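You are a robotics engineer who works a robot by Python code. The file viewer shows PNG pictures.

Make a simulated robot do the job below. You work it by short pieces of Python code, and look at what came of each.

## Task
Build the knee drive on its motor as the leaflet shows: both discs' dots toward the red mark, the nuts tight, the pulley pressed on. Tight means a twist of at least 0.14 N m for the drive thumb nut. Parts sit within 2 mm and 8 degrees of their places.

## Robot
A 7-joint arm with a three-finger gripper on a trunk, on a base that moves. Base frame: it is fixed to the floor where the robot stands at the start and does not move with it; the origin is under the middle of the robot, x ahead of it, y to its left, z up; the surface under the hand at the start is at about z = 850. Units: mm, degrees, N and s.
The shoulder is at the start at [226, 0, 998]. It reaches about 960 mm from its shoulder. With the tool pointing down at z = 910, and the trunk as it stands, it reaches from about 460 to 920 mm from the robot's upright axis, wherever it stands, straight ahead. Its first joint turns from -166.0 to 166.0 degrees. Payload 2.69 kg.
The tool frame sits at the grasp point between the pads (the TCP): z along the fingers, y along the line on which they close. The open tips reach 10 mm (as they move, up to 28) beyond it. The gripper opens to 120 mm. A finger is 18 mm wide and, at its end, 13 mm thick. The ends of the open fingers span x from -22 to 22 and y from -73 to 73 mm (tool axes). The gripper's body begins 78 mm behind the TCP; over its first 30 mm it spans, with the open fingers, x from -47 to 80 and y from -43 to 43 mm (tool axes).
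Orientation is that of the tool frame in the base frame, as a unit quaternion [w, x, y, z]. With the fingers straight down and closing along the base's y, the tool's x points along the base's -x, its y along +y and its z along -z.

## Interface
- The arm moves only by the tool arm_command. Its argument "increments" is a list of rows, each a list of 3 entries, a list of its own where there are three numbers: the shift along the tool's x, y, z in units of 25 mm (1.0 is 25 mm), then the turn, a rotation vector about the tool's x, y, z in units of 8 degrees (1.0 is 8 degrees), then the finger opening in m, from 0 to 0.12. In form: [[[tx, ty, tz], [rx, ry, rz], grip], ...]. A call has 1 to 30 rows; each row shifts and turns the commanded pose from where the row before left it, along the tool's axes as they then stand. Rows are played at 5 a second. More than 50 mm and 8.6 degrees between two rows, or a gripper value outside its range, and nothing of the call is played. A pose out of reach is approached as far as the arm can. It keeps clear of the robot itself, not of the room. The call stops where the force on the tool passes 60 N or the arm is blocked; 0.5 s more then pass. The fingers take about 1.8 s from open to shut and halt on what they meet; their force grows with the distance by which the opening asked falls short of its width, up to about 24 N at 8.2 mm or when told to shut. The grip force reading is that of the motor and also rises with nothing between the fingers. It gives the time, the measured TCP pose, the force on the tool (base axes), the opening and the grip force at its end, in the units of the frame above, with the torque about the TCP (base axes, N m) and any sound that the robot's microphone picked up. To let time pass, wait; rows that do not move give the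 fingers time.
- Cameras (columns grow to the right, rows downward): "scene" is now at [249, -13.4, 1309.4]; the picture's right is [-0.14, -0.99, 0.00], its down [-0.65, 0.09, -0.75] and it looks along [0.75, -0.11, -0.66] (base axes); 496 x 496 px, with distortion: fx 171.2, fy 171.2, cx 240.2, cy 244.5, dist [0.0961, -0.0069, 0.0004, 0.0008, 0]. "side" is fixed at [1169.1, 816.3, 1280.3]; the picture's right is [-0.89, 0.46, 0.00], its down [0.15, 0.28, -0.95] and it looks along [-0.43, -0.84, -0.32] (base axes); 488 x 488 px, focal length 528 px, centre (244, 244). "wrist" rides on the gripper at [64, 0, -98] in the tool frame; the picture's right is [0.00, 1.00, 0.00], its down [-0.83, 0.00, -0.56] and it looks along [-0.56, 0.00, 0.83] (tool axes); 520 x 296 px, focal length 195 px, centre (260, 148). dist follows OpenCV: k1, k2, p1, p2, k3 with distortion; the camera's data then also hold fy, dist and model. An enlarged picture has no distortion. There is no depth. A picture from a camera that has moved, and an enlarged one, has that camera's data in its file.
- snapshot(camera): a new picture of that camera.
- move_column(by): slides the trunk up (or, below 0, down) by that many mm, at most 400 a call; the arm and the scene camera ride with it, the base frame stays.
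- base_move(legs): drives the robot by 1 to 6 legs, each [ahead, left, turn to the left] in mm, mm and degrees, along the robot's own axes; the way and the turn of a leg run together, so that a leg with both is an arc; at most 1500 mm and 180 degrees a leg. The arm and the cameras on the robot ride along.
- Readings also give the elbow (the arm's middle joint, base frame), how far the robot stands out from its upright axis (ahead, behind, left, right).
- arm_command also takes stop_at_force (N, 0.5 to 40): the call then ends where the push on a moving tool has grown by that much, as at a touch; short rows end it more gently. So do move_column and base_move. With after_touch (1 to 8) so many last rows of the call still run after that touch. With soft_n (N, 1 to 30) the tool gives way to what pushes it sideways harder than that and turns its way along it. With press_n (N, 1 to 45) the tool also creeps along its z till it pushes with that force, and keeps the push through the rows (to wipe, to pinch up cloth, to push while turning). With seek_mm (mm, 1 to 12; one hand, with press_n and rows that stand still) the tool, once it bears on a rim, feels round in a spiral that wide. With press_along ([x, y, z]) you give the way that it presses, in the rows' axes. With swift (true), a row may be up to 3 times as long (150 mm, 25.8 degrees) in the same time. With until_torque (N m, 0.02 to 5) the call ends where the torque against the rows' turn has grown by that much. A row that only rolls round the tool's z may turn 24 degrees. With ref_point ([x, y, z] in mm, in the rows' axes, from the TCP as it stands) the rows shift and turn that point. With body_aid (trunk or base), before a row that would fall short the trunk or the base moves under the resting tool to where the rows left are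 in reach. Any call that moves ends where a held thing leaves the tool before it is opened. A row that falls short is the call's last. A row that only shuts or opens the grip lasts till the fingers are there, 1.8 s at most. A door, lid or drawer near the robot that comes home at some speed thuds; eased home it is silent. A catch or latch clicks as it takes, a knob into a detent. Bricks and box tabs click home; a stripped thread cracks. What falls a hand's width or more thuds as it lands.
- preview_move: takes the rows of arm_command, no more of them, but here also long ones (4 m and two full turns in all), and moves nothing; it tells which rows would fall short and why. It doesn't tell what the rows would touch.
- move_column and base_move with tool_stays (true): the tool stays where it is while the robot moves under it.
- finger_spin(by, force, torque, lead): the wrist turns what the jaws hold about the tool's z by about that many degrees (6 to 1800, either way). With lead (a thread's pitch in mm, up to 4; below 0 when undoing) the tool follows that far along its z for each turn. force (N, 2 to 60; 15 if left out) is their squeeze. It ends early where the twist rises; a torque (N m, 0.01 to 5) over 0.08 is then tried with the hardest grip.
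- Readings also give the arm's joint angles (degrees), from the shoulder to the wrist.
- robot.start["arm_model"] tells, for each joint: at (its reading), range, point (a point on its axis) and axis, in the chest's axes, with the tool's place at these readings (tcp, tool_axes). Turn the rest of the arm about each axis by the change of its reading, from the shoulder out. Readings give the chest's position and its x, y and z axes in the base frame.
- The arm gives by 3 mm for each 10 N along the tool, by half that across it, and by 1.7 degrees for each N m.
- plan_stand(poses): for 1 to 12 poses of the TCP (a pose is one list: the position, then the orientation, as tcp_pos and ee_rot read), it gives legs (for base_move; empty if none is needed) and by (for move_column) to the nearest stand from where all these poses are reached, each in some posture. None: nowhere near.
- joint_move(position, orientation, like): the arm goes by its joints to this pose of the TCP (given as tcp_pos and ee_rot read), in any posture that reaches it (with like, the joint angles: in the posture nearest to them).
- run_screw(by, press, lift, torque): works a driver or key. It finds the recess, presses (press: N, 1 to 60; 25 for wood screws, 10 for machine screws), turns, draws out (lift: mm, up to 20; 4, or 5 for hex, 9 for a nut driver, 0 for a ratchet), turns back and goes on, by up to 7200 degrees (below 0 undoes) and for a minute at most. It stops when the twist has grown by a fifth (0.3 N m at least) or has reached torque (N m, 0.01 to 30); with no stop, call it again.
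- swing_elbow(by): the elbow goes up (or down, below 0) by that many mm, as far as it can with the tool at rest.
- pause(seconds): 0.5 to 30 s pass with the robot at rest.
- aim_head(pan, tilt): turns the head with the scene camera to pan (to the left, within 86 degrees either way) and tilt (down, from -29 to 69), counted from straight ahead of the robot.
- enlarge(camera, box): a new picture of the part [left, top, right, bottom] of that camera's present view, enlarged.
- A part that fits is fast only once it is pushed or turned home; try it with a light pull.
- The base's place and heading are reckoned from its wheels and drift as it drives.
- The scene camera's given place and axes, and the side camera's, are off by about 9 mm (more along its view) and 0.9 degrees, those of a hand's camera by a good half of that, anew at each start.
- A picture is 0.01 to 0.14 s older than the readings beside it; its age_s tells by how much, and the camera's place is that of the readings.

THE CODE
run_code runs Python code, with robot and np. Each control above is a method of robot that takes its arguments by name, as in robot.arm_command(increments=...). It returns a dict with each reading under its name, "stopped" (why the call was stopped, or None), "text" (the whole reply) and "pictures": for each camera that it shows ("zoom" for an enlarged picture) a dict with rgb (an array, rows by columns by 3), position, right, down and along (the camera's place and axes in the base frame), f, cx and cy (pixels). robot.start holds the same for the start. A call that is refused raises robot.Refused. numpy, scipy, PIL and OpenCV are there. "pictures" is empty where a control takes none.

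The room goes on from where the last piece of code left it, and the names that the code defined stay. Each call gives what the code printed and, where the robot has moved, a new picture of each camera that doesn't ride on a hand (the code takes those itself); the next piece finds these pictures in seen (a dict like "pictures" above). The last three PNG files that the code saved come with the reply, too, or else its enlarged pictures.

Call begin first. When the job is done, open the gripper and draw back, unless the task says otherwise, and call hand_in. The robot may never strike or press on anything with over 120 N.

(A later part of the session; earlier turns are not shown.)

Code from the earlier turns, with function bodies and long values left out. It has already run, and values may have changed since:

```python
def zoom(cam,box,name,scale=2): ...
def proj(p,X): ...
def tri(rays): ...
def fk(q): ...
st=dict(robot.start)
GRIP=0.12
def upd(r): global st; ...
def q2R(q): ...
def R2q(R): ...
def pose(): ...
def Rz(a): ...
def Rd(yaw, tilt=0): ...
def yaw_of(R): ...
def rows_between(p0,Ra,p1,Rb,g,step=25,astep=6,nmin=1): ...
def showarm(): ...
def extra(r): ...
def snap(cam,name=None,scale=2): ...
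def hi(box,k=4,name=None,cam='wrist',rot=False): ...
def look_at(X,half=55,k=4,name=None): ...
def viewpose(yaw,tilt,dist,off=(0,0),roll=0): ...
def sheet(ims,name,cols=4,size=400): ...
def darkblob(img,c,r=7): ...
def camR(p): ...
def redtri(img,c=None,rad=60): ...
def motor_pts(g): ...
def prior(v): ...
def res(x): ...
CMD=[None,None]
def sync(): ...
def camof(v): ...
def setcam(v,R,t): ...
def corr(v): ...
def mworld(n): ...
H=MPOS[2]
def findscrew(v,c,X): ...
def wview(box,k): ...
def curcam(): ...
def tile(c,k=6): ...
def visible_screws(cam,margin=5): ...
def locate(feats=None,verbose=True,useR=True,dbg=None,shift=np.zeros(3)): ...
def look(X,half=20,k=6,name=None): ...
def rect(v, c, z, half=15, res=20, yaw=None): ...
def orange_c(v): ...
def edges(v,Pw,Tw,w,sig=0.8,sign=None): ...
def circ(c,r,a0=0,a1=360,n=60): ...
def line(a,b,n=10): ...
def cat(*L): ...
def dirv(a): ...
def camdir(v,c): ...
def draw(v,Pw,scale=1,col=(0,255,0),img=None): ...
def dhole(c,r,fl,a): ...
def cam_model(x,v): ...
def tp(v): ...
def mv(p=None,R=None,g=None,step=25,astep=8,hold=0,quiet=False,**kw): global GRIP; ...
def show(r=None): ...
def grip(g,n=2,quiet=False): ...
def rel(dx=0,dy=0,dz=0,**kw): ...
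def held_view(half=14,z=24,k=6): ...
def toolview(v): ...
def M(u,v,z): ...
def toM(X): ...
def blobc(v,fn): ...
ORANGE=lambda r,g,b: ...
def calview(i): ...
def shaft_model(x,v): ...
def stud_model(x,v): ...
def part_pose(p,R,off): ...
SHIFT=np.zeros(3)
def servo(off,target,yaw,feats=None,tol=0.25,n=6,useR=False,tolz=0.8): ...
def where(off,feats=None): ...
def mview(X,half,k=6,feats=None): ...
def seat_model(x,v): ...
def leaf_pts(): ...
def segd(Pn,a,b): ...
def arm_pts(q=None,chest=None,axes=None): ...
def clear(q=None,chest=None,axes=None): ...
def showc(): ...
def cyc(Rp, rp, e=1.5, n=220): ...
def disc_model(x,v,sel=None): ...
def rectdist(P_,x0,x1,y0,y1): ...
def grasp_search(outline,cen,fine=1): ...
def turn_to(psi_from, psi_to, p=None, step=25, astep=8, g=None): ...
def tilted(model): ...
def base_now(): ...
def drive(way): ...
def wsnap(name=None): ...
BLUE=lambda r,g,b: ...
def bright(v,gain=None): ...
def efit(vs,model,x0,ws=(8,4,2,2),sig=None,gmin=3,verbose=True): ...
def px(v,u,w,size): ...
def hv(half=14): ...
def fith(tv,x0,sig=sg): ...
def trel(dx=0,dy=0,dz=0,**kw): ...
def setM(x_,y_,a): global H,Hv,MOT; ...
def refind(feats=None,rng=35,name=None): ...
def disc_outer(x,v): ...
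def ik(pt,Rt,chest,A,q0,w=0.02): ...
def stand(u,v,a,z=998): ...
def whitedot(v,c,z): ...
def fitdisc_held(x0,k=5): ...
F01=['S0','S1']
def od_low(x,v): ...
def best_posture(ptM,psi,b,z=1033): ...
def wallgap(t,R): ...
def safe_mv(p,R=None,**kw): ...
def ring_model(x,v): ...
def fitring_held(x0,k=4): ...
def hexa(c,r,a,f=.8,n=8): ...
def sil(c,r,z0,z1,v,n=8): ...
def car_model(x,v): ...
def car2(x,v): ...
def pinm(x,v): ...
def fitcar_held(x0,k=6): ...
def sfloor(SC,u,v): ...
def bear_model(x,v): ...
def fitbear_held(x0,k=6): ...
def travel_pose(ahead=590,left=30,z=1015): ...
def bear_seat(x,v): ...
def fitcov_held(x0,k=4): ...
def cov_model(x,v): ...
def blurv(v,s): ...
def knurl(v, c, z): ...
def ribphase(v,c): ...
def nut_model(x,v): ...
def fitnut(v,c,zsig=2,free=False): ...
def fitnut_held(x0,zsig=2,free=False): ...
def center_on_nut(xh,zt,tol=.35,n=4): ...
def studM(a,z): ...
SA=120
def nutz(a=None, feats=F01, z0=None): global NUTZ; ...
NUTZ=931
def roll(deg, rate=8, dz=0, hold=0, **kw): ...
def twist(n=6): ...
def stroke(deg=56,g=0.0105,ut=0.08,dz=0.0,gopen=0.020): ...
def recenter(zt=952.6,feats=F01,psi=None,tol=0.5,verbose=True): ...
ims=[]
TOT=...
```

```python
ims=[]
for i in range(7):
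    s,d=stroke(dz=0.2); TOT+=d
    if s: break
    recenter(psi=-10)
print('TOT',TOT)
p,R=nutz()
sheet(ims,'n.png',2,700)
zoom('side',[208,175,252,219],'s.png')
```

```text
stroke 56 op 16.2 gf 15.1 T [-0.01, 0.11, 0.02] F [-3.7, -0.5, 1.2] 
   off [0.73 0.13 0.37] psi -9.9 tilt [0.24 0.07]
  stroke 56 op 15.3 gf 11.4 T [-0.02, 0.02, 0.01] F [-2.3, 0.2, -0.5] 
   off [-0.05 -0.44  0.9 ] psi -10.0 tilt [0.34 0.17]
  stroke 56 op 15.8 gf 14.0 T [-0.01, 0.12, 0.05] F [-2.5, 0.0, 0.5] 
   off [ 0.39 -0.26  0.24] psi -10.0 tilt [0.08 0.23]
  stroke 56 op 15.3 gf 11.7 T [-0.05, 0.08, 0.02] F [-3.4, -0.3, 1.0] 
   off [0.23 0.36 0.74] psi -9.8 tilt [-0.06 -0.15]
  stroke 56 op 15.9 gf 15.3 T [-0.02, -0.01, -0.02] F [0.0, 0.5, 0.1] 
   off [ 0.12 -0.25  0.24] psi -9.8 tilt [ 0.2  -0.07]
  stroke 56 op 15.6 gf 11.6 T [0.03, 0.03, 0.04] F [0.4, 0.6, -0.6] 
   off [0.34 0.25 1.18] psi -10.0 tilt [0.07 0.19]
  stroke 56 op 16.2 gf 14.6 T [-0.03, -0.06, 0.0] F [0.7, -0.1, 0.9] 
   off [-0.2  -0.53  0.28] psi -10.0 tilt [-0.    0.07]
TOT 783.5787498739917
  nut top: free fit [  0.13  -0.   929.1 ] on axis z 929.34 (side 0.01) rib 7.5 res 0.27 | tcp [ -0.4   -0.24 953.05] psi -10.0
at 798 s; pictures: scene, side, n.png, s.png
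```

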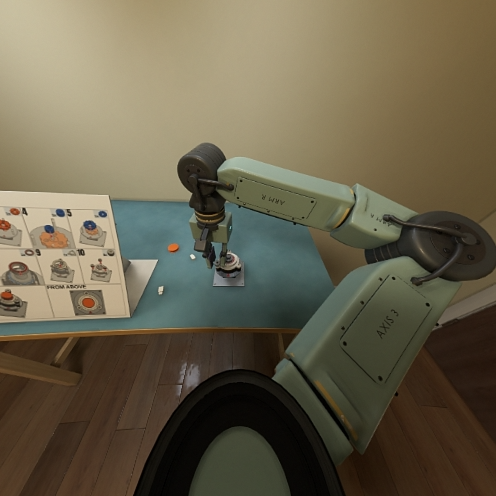

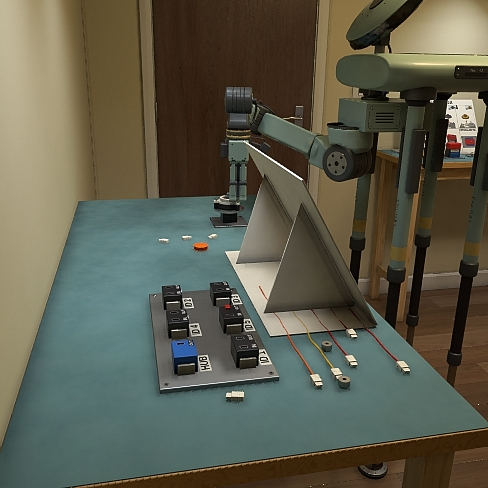

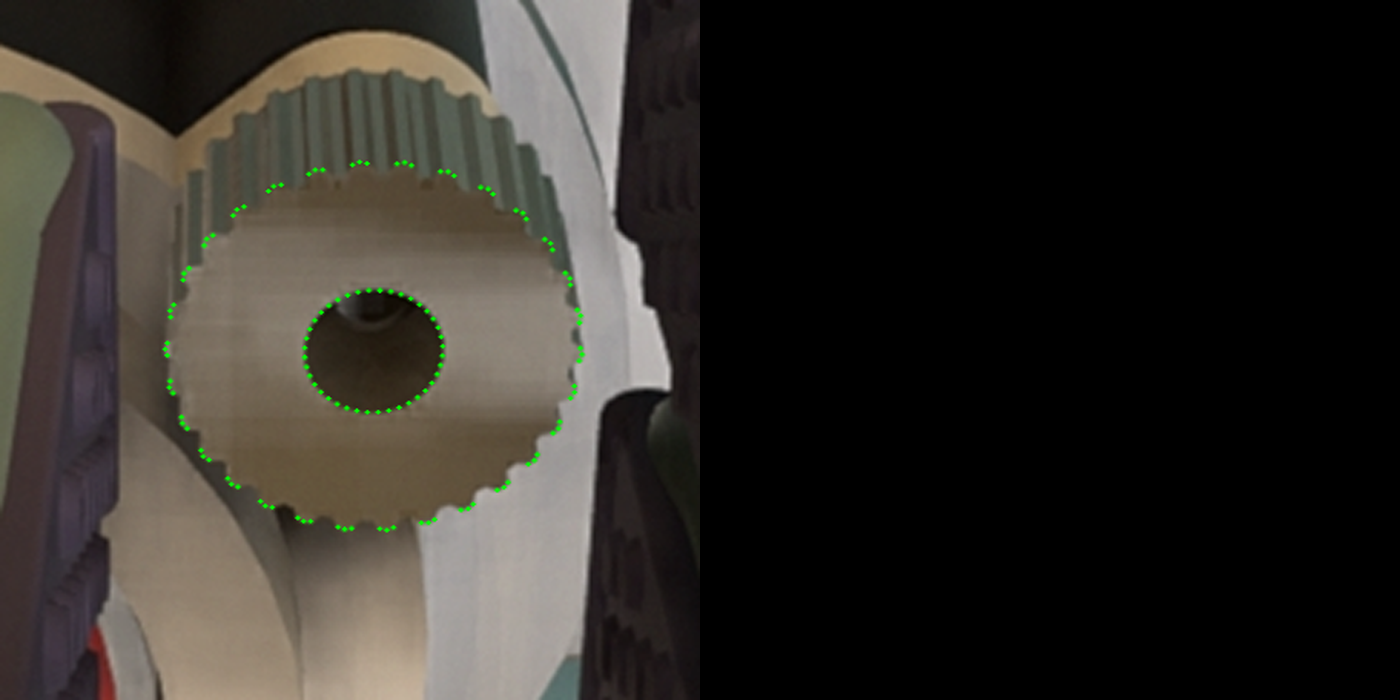

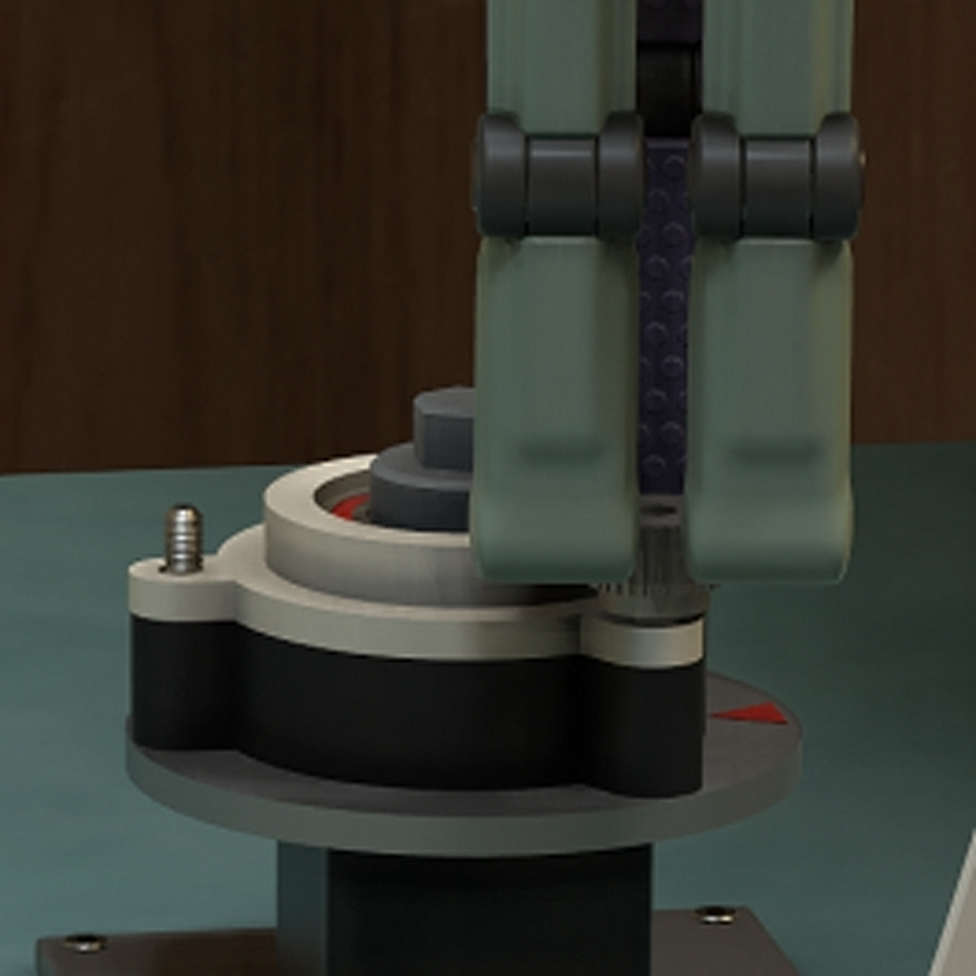

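```python
ims=[]
for i in range(6):
    s,d=stroke(dz=0.2); TOT+=d
    if s: break
    recenter(952.3,psi=-10)
print('TOT',TOT)
p,R=nutz()
sheet(ims,'n.png',2,700)
zoom('side',[208,175,252,219],'s.png')
```

```text
stroke 56 op 14.9 gf 11.7 T [-0.01, 0.0, 0.0] F [-0.1, 0.4, 1.7] 
   off [-0.27  0.13  0.3 ] psi -9.9 tilt [ 0.05 -0.04]
  stroke 56 op 16.0 gf 14.0 T [-0.02, 0.05, 0.03] F [-4.0, -0.2, 0.0] 
   off [0.56 0.06 0.9 ] psi -9.9 tilt [0.28 0.14]
  stroke 56 op 15.0 gf 11.8 T [-0.01, 0.02, 0.0] F [-1.2, -0.4, 0.9] 
   off [-0.59  0.13  0.7 ] psi -10.0 tilt [-0.07  0.12]
  stroke 56 op 16.2 gf 13.7 T [-0.01, 0.15, 0.02] F [-3.3, 1.4, 0.8] 
   off [-0.02 -0.15  1.3 ] psi -10.3 tilt [0.02 0.17]
  stroke 56 op 15.6 gf 11.6 T [0.02, 0.04, 0.01] F [-3.0, 0.3, 1.1] 
   off [0.38 0.15 0.33] psi -9.9 tilt [ 0.14 -0.06]
  stroke 56 op 16.0 gf 15.0 T [-0.05, 0.06, 0.0] F [-0.9, -3.5, -0.8] 
   off [-0.48  0.04  0.41] psi -9.7 tilt [0.21 0.21]
TOT 1119.2281953375527
  nut top: free fit [  0.08  -0.02 928.5 ] on axis z 928.64 (side 0.02) rib 9.8 res 0.26 | tcp [ -0.48   0.04 952.72] psi -9.7
at 833 s; pictures: scene, side, n.png, s.png
```

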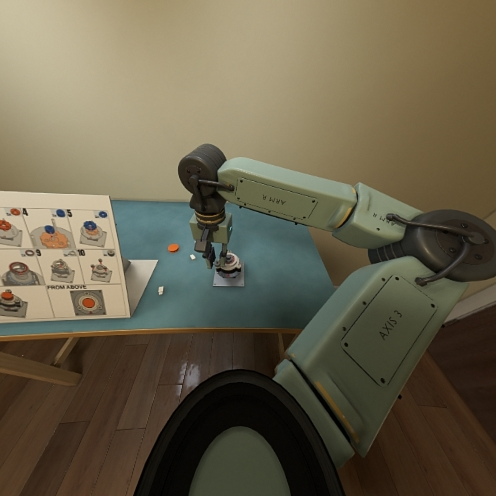

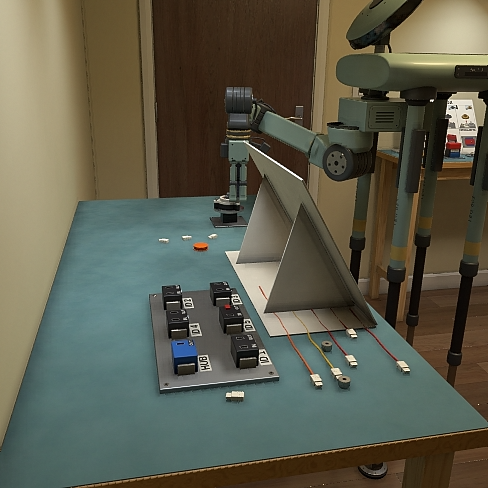

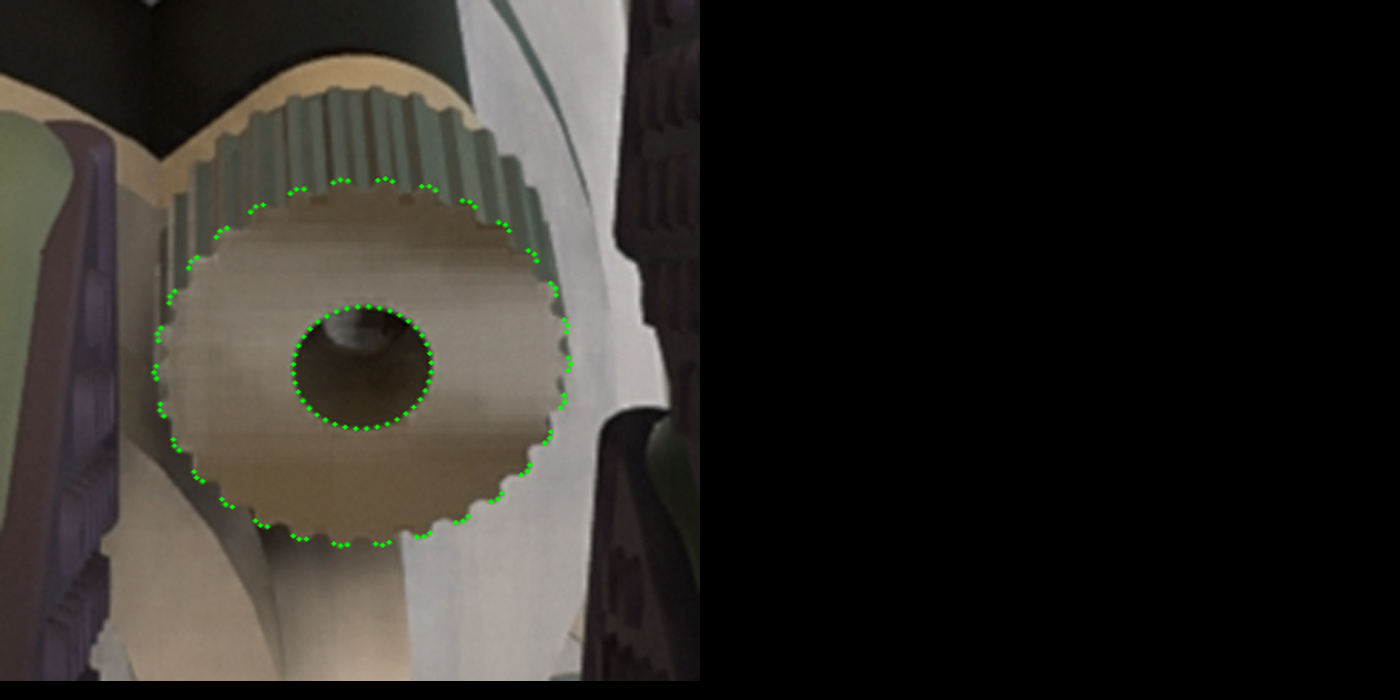

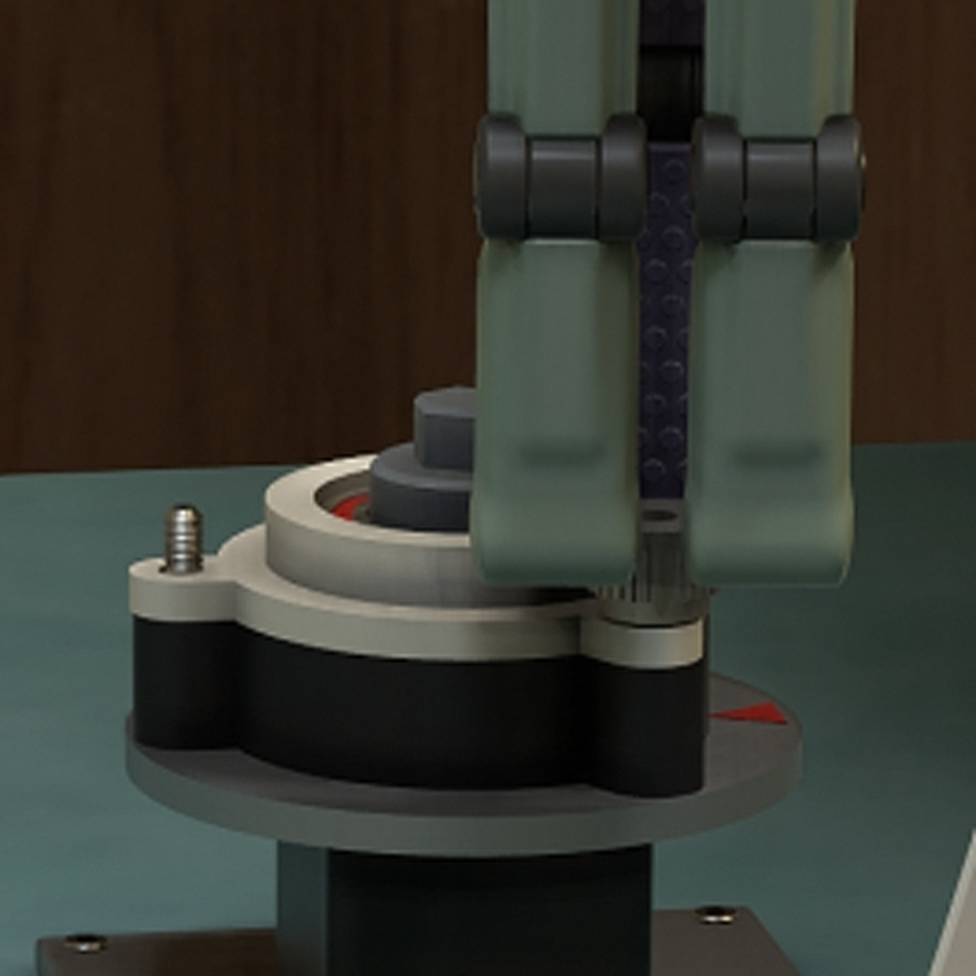

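```python
ims=[]
for i in range(5):
    s,d=stroke(dz=0.2); TOT+=d
    if s: break
    recenter(952.2,psi=-10)
    if i in (2,): nutz()
print('TOT',TOT)
if s: print(twist()); 
else: p,R=nutz()
if ims: sheet(ims,'n.png',2,700)
zoom('side',[208,175,252,219],'s.png')
```

```text
stroke 56 op 15.4 gf 12.0 T [0.03, 0.1, 0.05] F [-2.5, 0.2, -0.3] 
   off [-0.28  0.09  1.15] psi -9.9 tilt [0.04 0.12]
  stroke 56 op 16.1 gf 13.6 T [-0.01, 0.07, 0.03] F [-3.0, 0.4, 0.3] 
   off [ 0.   -0.33  0.59] psi -9.9 tilt [-0.06 -0.01]
  stroke 56 op 15.8 gf 11.6 T [-0.02, 0.12, 0.02] F [-3.0, -2.2, 0.6] 
   off [-0.39  0.54  0.79] psi -9.9 tilt [0.21 0.1 ]
  nut top: free fit [  0.2   -0.04 927.83] on axis z 928.21 (side 0.03) rib 3.5 res 0.24 | tcp [ -0.34   0.42 952.59] psi -9.9
  stroke 56 op 16.2 gf 15.2 T [-0.05, 0.06, 0.03] F [-1.3, -2.6, 2.0] 
   off [ 0.3  -0.09  0.37] psi -9.9 tilt [ 0.08 -0.14]
  stroke 56 op 15.2 gf 12.1 T [0.01, 0.1, 0.07] F [-3.2, 1.4, 0.2] 
   off [0.52 0.38 0.71] psi -9.9 tilt [0.06 0.34]
TOT 1399.4064898678266
  nut top: free fit [  0.11  -0.08 927.87] on axis z 928.08 (side 0.07) rib 4.2 res 0.29 | tcp [  0.55  -0.46 952.53] psi -10.0
at 863 s; pictures: scene, side, n.png, s.png
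```

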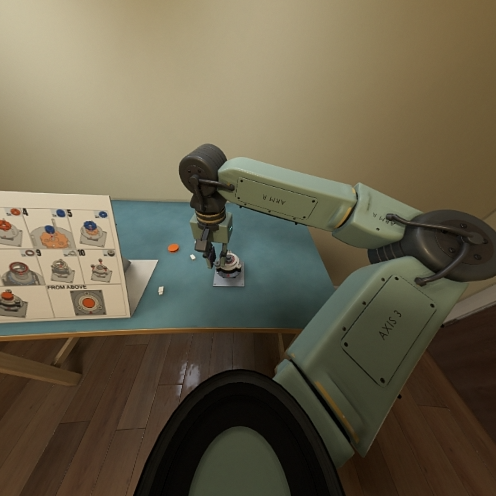

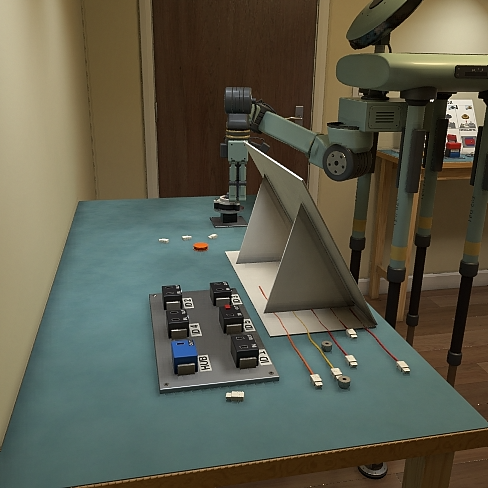

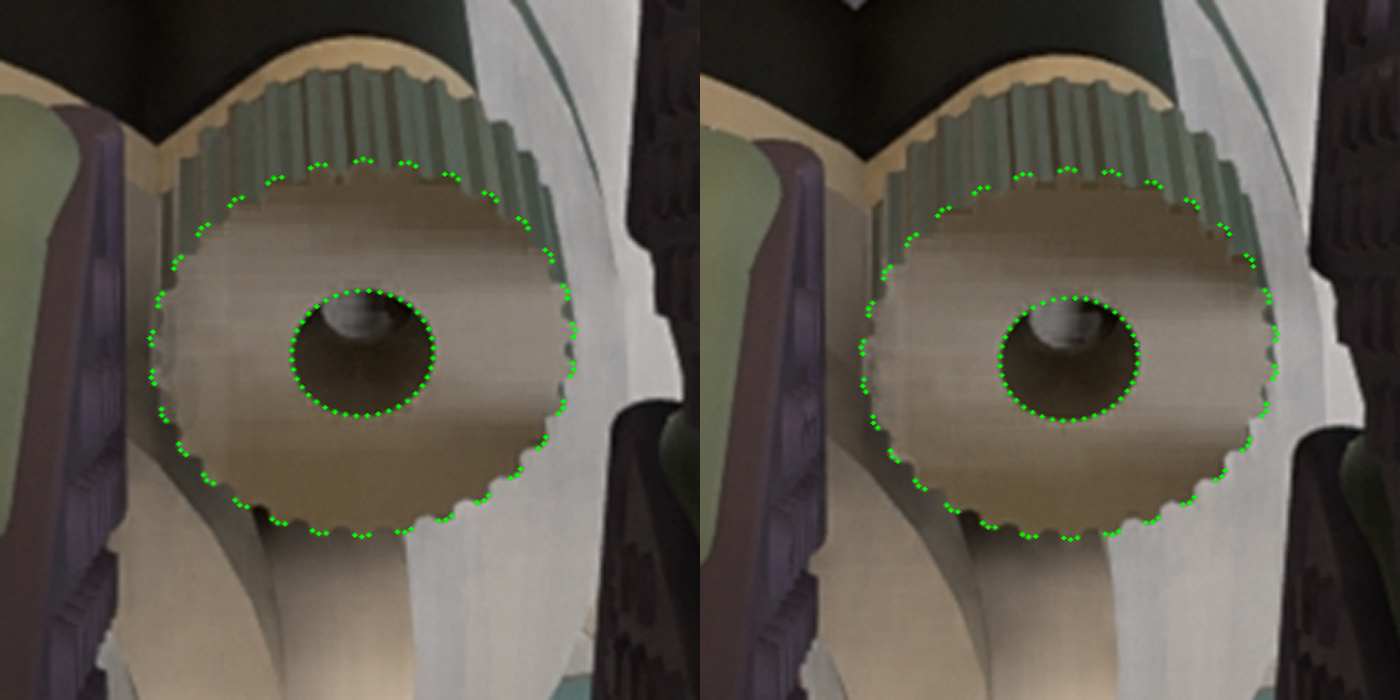

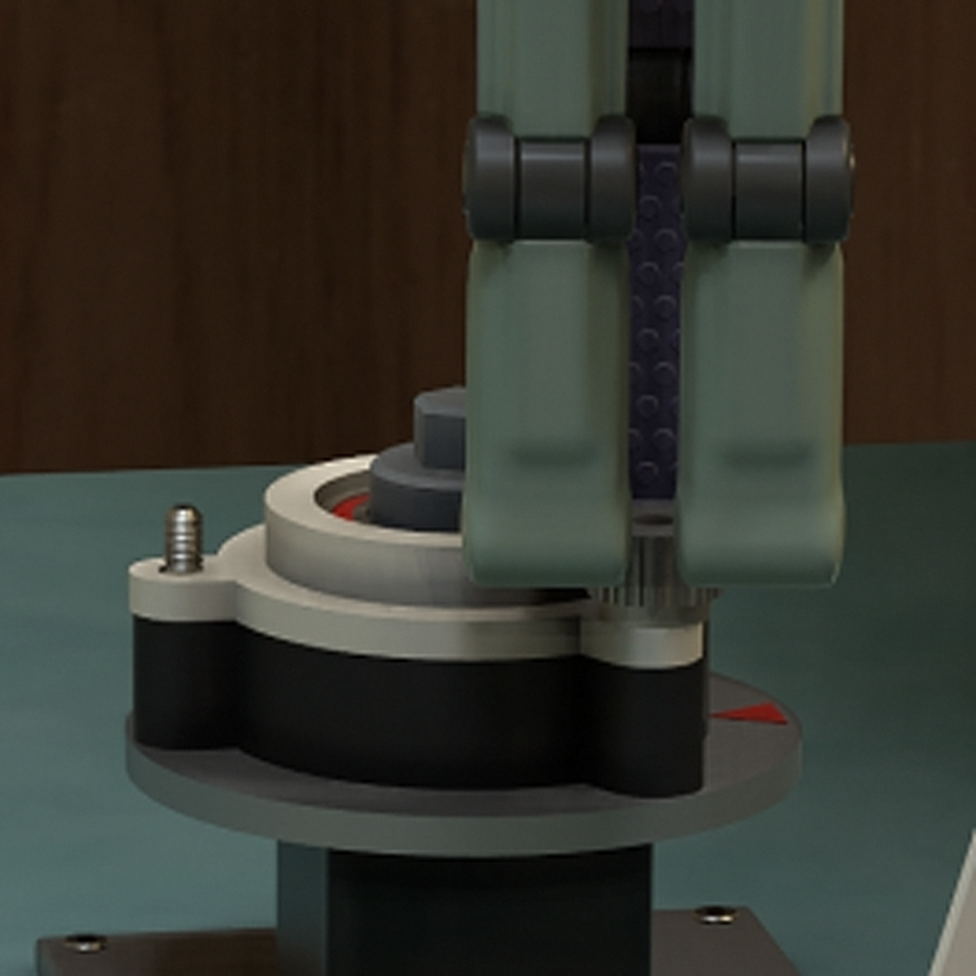

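```python
T0,F0=twist(8); print('open',T0,F0)
grip(0.006,3); T,F=twist(4); print('gripped',T,F)
ang=0
for i in range(8):
    r,d=roll(5,2.5,0,hold=1); ang+=d
    T,F=twist(4); print('ang %.1f'%ang,'Tz %.3f'%(T[2]-T0[2]),'T',np.round(T,3),'F',np.round(F,1),'op',st['opening'],'gf',st['grip_force'])
    if T[2]-T0[2]>0.2: break
ims=[]; nutz(feats=['S0','S1'] if ang<30 else None); sheet(ims,'n.png',2,700)
```

```text
open [-0.03  0.    0.02] [0.6  0.53 2.34]
p [ 559.2 -445.6  951.9] yaw -23.65 z [0.  0.2] F [-0.43, -0.43, 0.58] T [-0.01, 0.03, -0.01] op 15.9 gf 23.7 stop 
gripped [-0.01  0.01 -0.01] [-0.39 -1.09  0.03]
ang 4.7 Tz -0.013 T [-0.   -0.    0.01] F [0.2 0.1 0.2] op 15.9 gf 22.9
ang 9.8 Tz -0.025 T [ 0.01  0.01 -0.01] F [-0.1 -0.1  0. ] op 15.9 gf 23.3
ang 14.7 Tz -0.013 T [-0.01 -0.01  0.01] F [-0.4 -0.3 -0.1] op 15.9 gf 23.2
ang 19.7 Tz -0.018 T [ 0.   -0.01  0.  ] F [-0.5  0.1  0.2] op 15.9 gf 23.7
ang 24.6 Tz -0.015 T [-0.01 -0.01  0.01] F [-0.1 -0.  -0. ] op 15.9 gf 23.0
ang 29.5 Tz -0.020 T [ 0.01 -0.01  0.  ] F [-0.2  0.3 -0. ] op 15.9 gf 22.9
ang 34.4 Tz -0.002 T [0.   0.   0.02] F [-0.5 -0.1  0.1] op 15.9 gf 23.2
ang 39.3 Tz -0.003 T [-0.    0.02  0.02] F [-0.3 -0.1  0.1] op 15.9 gf 23.5
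  nut top: free fit [  0.16  -0.07 927.7 ] on axis z 928.01 (side 0.06) rib 4.2 res 0.25 | tcp [ -0.22  -0.48 952.31] psi -49.7
at 892 s; pictures: scene, side, n.png
```

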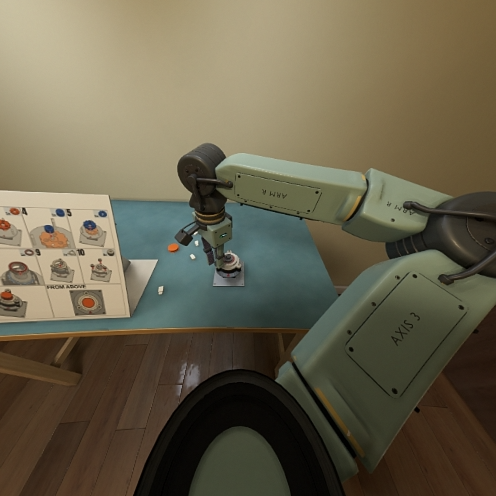

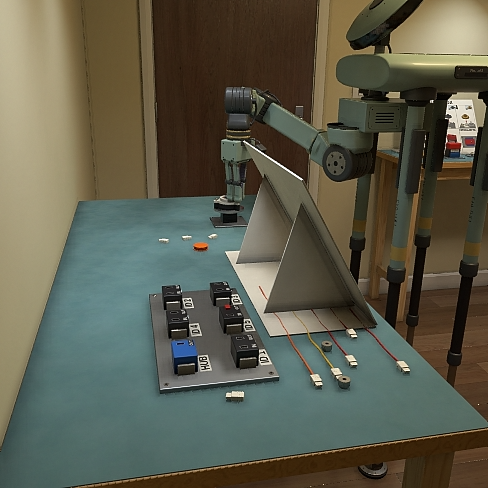

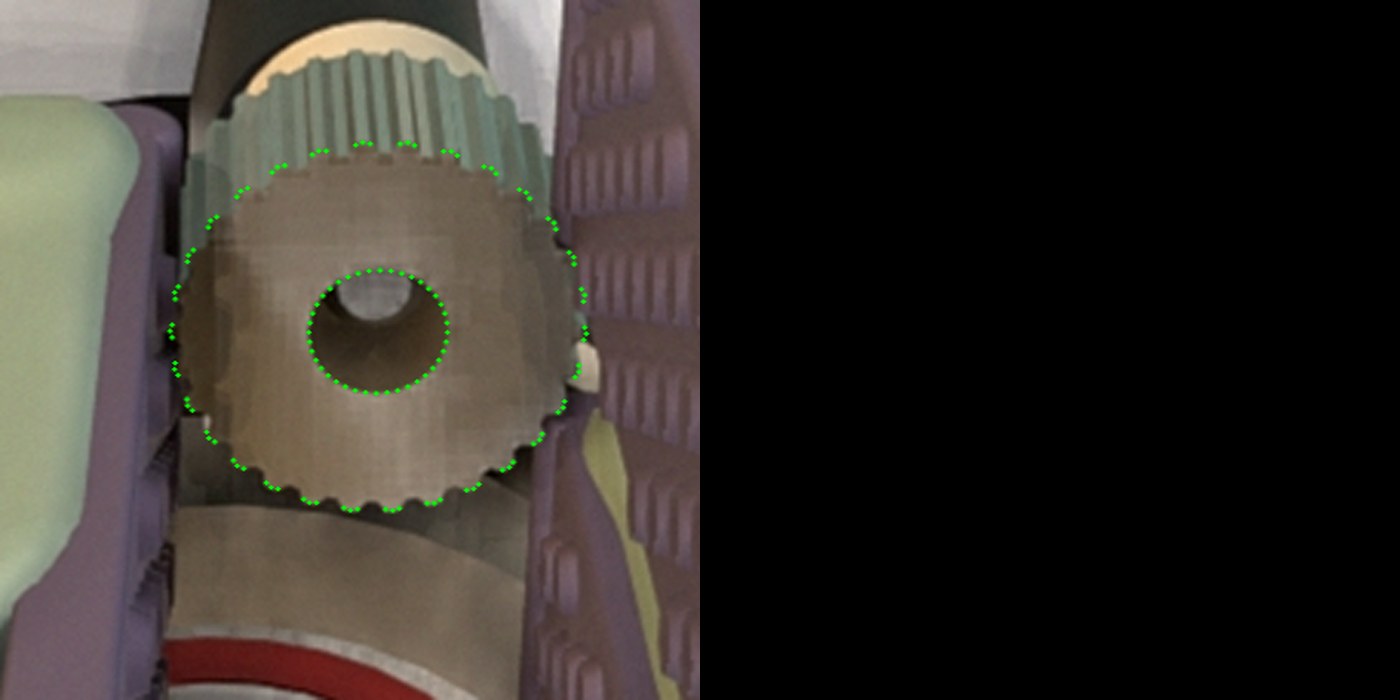

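```python
TOT+=ang
def psi_now(): return (yaw_of(pose()[1])-H+180)%360-180
def tighten(lim,goal=0.2,step=5,n=4):
    global TOT
    while True:
        ps=psi_now(); 
        if ps>lim+180: ps-=360
        if ps<lim-180: ps+=360
        if ps-step<lim-.5: return False
        r,d=roll(step,2.5,0,hold=1); TOT+=d
        T,F=twist(n); print('psi %.1f'%psi_now(),'Tz %.3f'%T[2],'T',np.round(T,3),'F',np.round(F,1),'op',st['opening'],'gf',st['grip_force'])
        if T[2]>goal: return True
ok=tighten(-66)
ims=[]; nutz(feats=None); sheet(ims,'n.png',2,700)
```

```text
psi -54.6 Tz 0.028 T [0.   0.01 0.03] F [-0.4  0.2  0. ] op 15.9 gf 23.3
psi -60.2 Tz 0.035 T [ 0.01 -0.01  0.04] F [-0.2  0.4  0.8] op 15.9 gf 23.4
psi -65.0 Tz 0.038 T [0.01 0.02 0.04] F [-0.   0.1  0.5] op 15.9 gf 23.2
  nut top: free fit [ -0.04   0.08 928.02] on axis z 927.86 (side 0.01) rib 1.4 res 0.24 | tcp [ -0.37  -0.35 952.29] psi -64.8
at 900 s; pictures: scene, side, n.png
```

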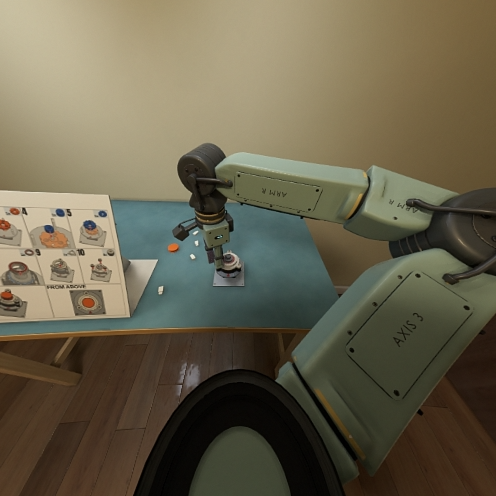

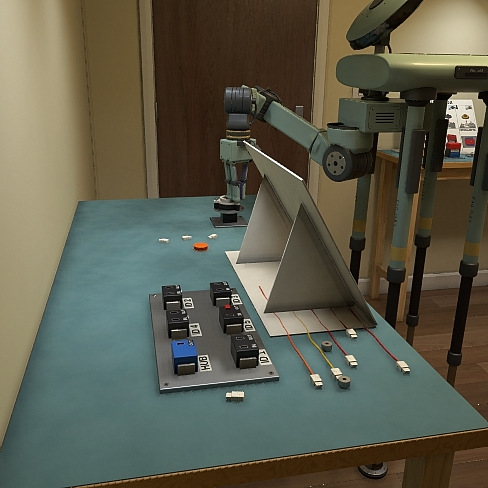

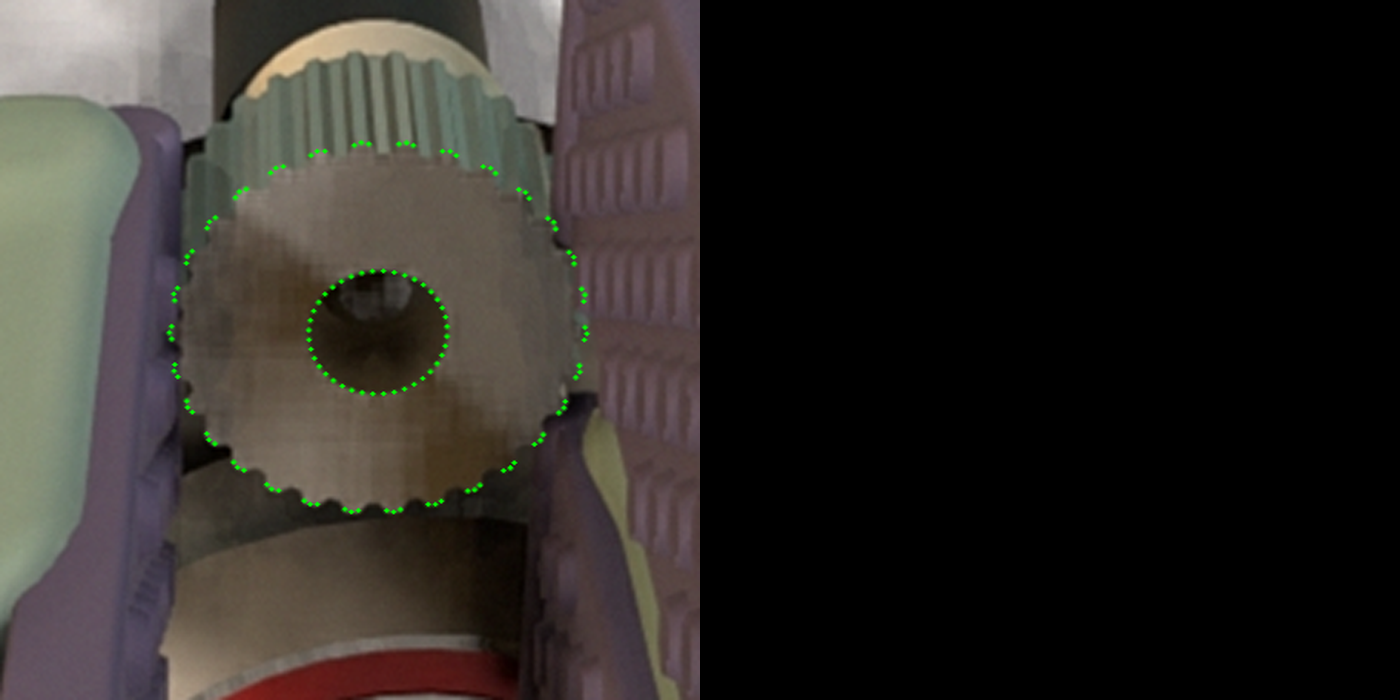

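```python
def regrip(ps0,zt=952.3,feats=F01,g=0.006):
    grip(0.020,3,True); ps=psi_now(); d=(ps0-ps+180)%360-180
    roll(-d,14,0,hold=1); recenter(zt,feats,psi=ps0); recenter(zt,feats,psi=ps0); grip(g,3,True)
regrip(-10)
ims=[]; nutz()
ok=tighten(-66,step=7)
nutz(feats=None); sheet(ims,'n.png',2,700)
```

```text
off [-0.56 -0.4   0.45] psi -9.9 tilt [ 0.13 -0.11]
   off [-0.45 -0.61  0.4 ] psi -9.9 tilt [ 0.07 -0.03]
  nut top: free fit [  0.42   0.01 927.23] on axis z 928.01 (side 0.05) rib 1.5 res 0.39 | tcp [  0.26  -0.35 952.22] psi -9.9
psi -17.0 Tz 0.023 T [-0.1   0.07  0.02] F [-3.1 -1.8  0.4] op 15.1 gf 20.2
psi -24.0 Tz 0.038 T [-0.06  0.1   0.04] F [-4.1 -2.7  1.1] op 15.1 gf 20.2
psi -31.1 Tz 0.040 T [-0.07  0.06  0.04] F [-3.8 -2.4  0.9] op 15.1 gf 20.2
psi -37.7 Tz 0.037 T [-0.07  0.1   0.04] F [-3.2 -2.5  2.9] op 15.1 gf 19.6
psi -45.0 Tz 0.050 T [-0.07  0.13  0.05] F [-4.  -2.1  3.5] op 15.1 gf 20.0
psi -51.8 Tz 0.068 T [-0.1  -0.01  0.07] F [-3.4 -2.2  0.1] op 15.1 gf 20.3
psi -58.8 Tz 0.120 T [-0.11 -0.01  0.12] F [-4.2 -2.   0.5] op 15.1 gf 20.4
psi -65.7 Tz 0.062 T [-0.    0.11  0.06] F [-3.2  0.6  2.8] op 15.1 gf 19.7
  nut top: free fit [ -0.16   0.19 928.  ] on axis z 927.56 (side 0.04) rib 11.3 res 0.21 | tcp [ -0.84   0.2  952.04] psi -65.8
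at 930 s; pictures: scene, side, n.png
```

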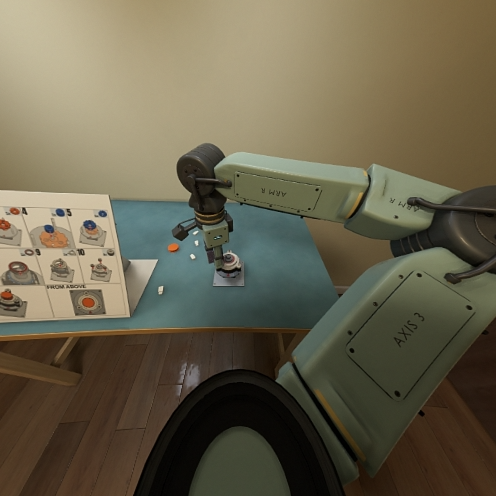

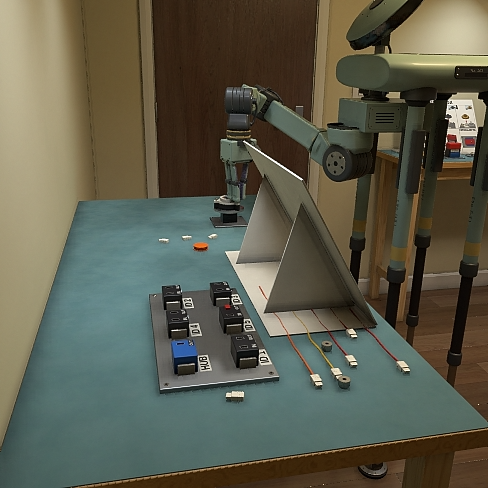

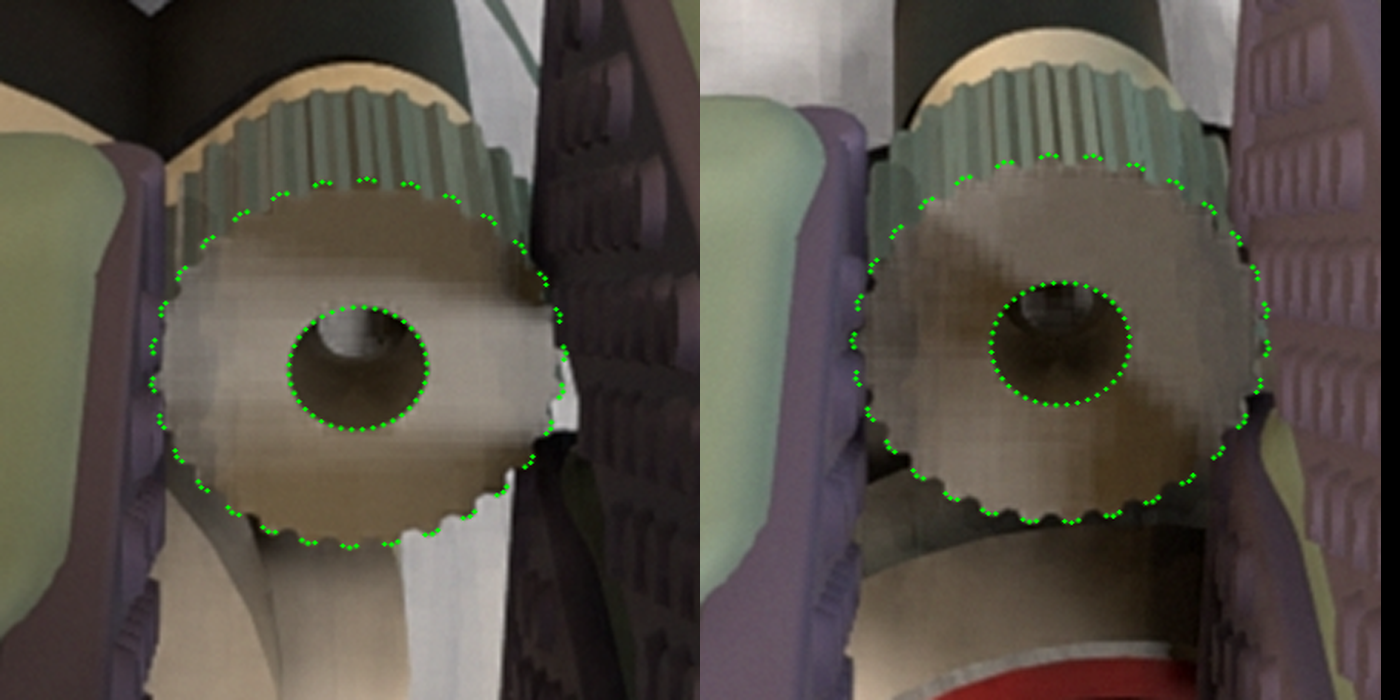

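```python
grip(0.020,3,True); roll(-36,14,0,hold=1)
for i in range(3):
    if not recenter(952.2,F01,psi=-30,tol=0.3): break
ims=[]; nutz(); print(twist(3))
grip(0.0,3); print(twist(3)); nutz()
for i in range(4):
    r,d=roll(4,2,0); TOT+=d
    Ts=[r['torque'][2]]+[upd(robot.pause(seconds=0.5))['torque'][2] for k in range(4)]
    print('psi %.1f'%psi_now(),'Tz',Ts,'F',st['force'],'op',st['opening'],'gf',st['grip_force'])
    nutz(feats=None)
    if np.mean(Ts)>0.19: break
sheet(ims,'n.png',3,600)
```

```text
off [0.73 0.85 0.06] psi -29.7 tilt [0.13 0.01]
   off [0.78 0.29 0.05] psi -29.9 tilt [ 0.2  -0.01]
   off [ 0.52  0.23 -0.02] psi -29.8 tilt [ 0.26 -0.11]
  nut top: free fit [  0.11   0.03 927.74] on axis z 927.91 (side 0.07) rib 11.4 res 0.19 | tcp [ -0.07  -0.82 952.18] psi -29.9
(array([-0.04, -0.  ,  0.04]), array([1.09, 0.15, 2.4 ]))
p [ 557.2 -446.6  951. ] yaw -43.33 z [0.3 0. ] F [0.29, 0.65, 1.07] T [-0.03, 0.0, 0.04] op 15.3 gf 24.0 stop 
(array([-0.03,  0.02,  0.02]), array([0.06, 0.51, 0.13]))
  nut top: free fit [  0.14  -0.03 927.72] on axis z 927.99 (side 0.03) rib 11.1 res 0.20 | tcp [ -0.56  -0.42 952.1 ] psi -29.8
psi -34.1 Tz [0.14, 0.06, 0.08, 0.02, 0.05] F [1.2, -0.1, -0.1] op 15.3 gf 23.8
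  nut top: free fit [  1.37   1.2  925.1 ] on axis z 926.32 (side 1.71) rib 8.3 res 0.45 | tcp [  0.95   1.22 950.04] psi -32.8
psi -37.8 Tz [0.16, 0.07, 0.07, 0.04, 0.04] F [0.0, -0.6, 3.0] op 15.3 gf 23.5
  nut top: free fit [  2.07  -0.46 920.34] on axis z 924.01 (side 0.80) rib 3.7 res 0.45 | tcp [  1.82  -0.2  944.66] psi -37.9
psi -41.9 Tz [0.2, 0.03, 0.1, 0.06, 0.07] F [-0.2, -0.2, 1.9] op 15.3 gf 23.9
  nut top: free fit [  1.57   0.74 923.61] on axis z 925.13 (side 1.54) rib 0.5 res 0.41 | tcp [  1.25   0.95 948.26] psi -41.0
psi -45.6 Tz [0.17, 0.06, 0.05, 0.05, 0.04] F [0.5, -0.1, 3.4] op 15.3 gf 24.4
  nut top: free fit [  1.98   0.38 921.39] on axis z 923.66 (side 1.61) rib 9.5 res 0.45 | tcp [  1.73   0.89 946.06] psi -45.0
at 951 s; pictures: scene, side, n.png
```

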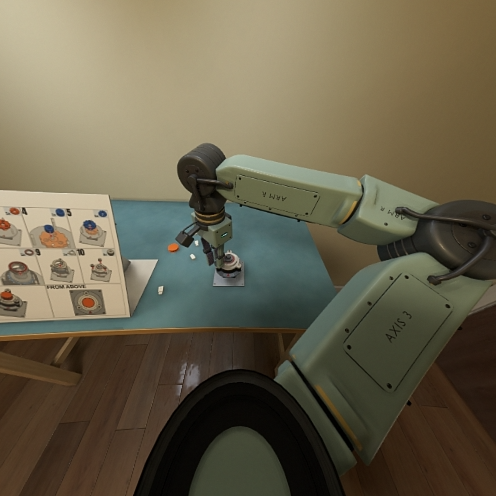

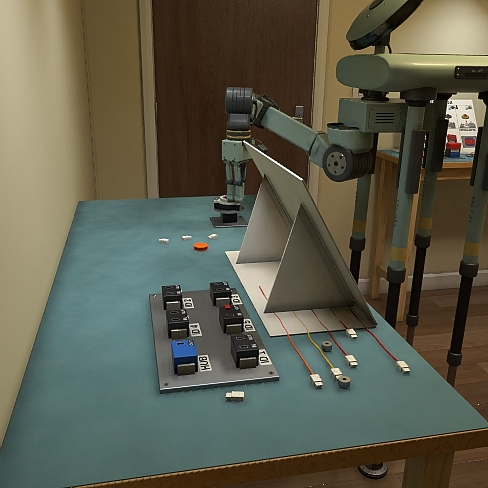

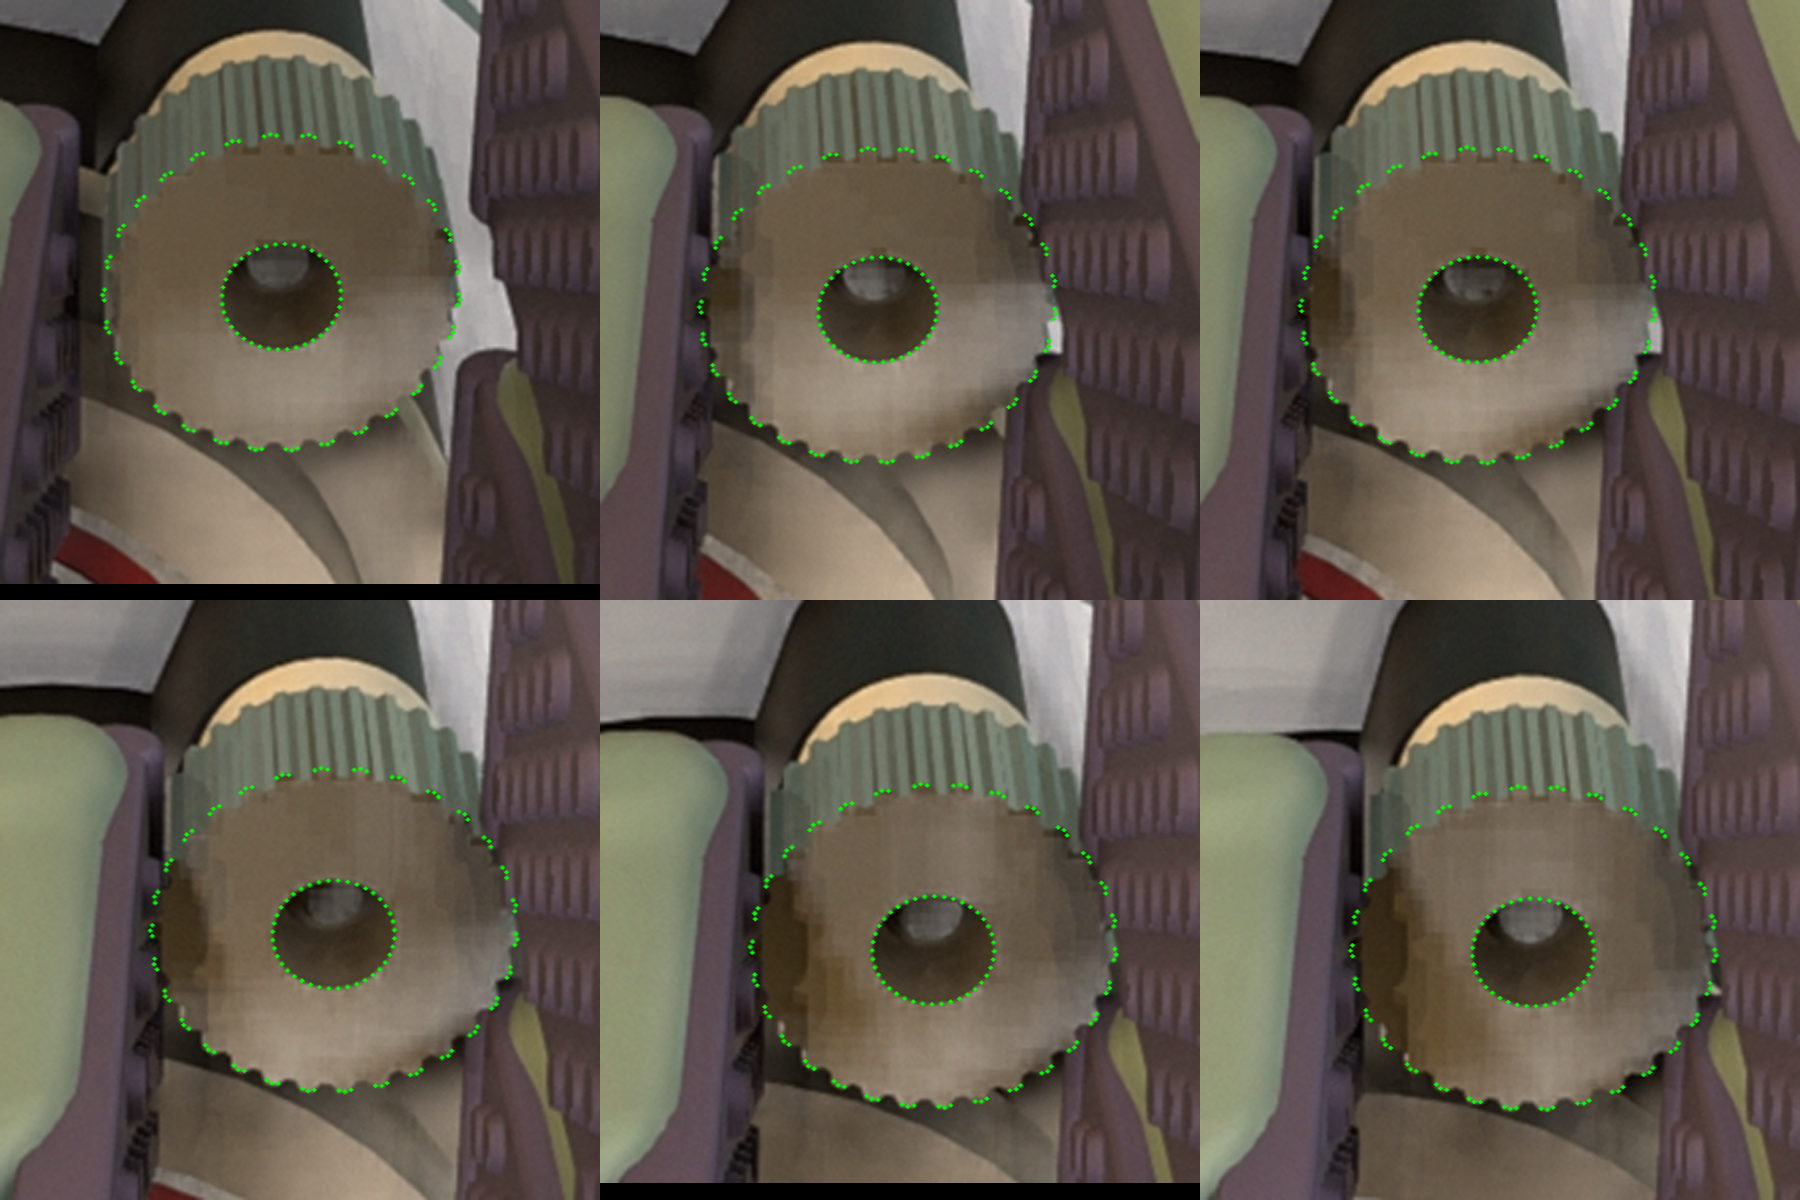

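```python
ims=[]
x=fitnut_held([0,0,-24.2],1)
hist=[]
for i in range(5):
    r,d=roll(4,2,0); TOT+=d
    Ts=[r['torque'][2]]+[upd(robot.pause(seconds=0.5))['torque'][2] for k in range(2)]
    hist.append(Ts[0])
    print('psi %.1f'%psi_now(),'Tz',Ts,'F',st['force'],'op',st['opening'],'gf',st['grip_force'])
    x=fitnut_held(x[:3],1)
    if len(hist)>1 and np.mean(hist[-2:])>0.25: break
sheet(ims,'n.png',3,600)
```

```text
nut in hand [  0.44   0.6  -24.43   5.92   7.98   0.5    2.82] res 0.18
psi -50.0 Tz [0.13, 0.05, 0.03] F [0.1, 0.1, -0.3] op 15.3 gf 23.8
  nut in hand [  0.47   0.61 -24.5    5.99   7.98   0.5    2.83] res 0.24
psi -53.8 Tz [0.15, 0.06, 0.05] F [0.5, 0.3, 2.8] op 15.3 gf 24.0
  nut in hand [  0.49   0.62 -24.55   5.98   7.98   0.5    2.83] res 0.28
psi -58.0 Tz [0.16, 0.08, 0.04] F [-0.2, -0.3, 0.1] op 15.3 gf 23.9
  nut in hand [  0.56   0.62 -24.66   5.82   7.98   0.5    2.83] res 0.33
psi -61.9 Tz [0.2, 0.06, 0.06] F [0.8, 0.8, 1.0] op 15.3 gf 23.8
  nut in hand [  0.54   0.62 -24.59   5.82   7.98   0.5    2.82] res 0.34
psi -65.7 Tz [0.16, 0.09, 0.11] F [-0.1, -0.7, 2.6] op 15.6 gf 24.3
  nut in hand [  0.47   0.6  -24.41   6.48   7.98   0.5    2.82] res 0.32
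at 959 s; pictures: scene, side, n.png
```

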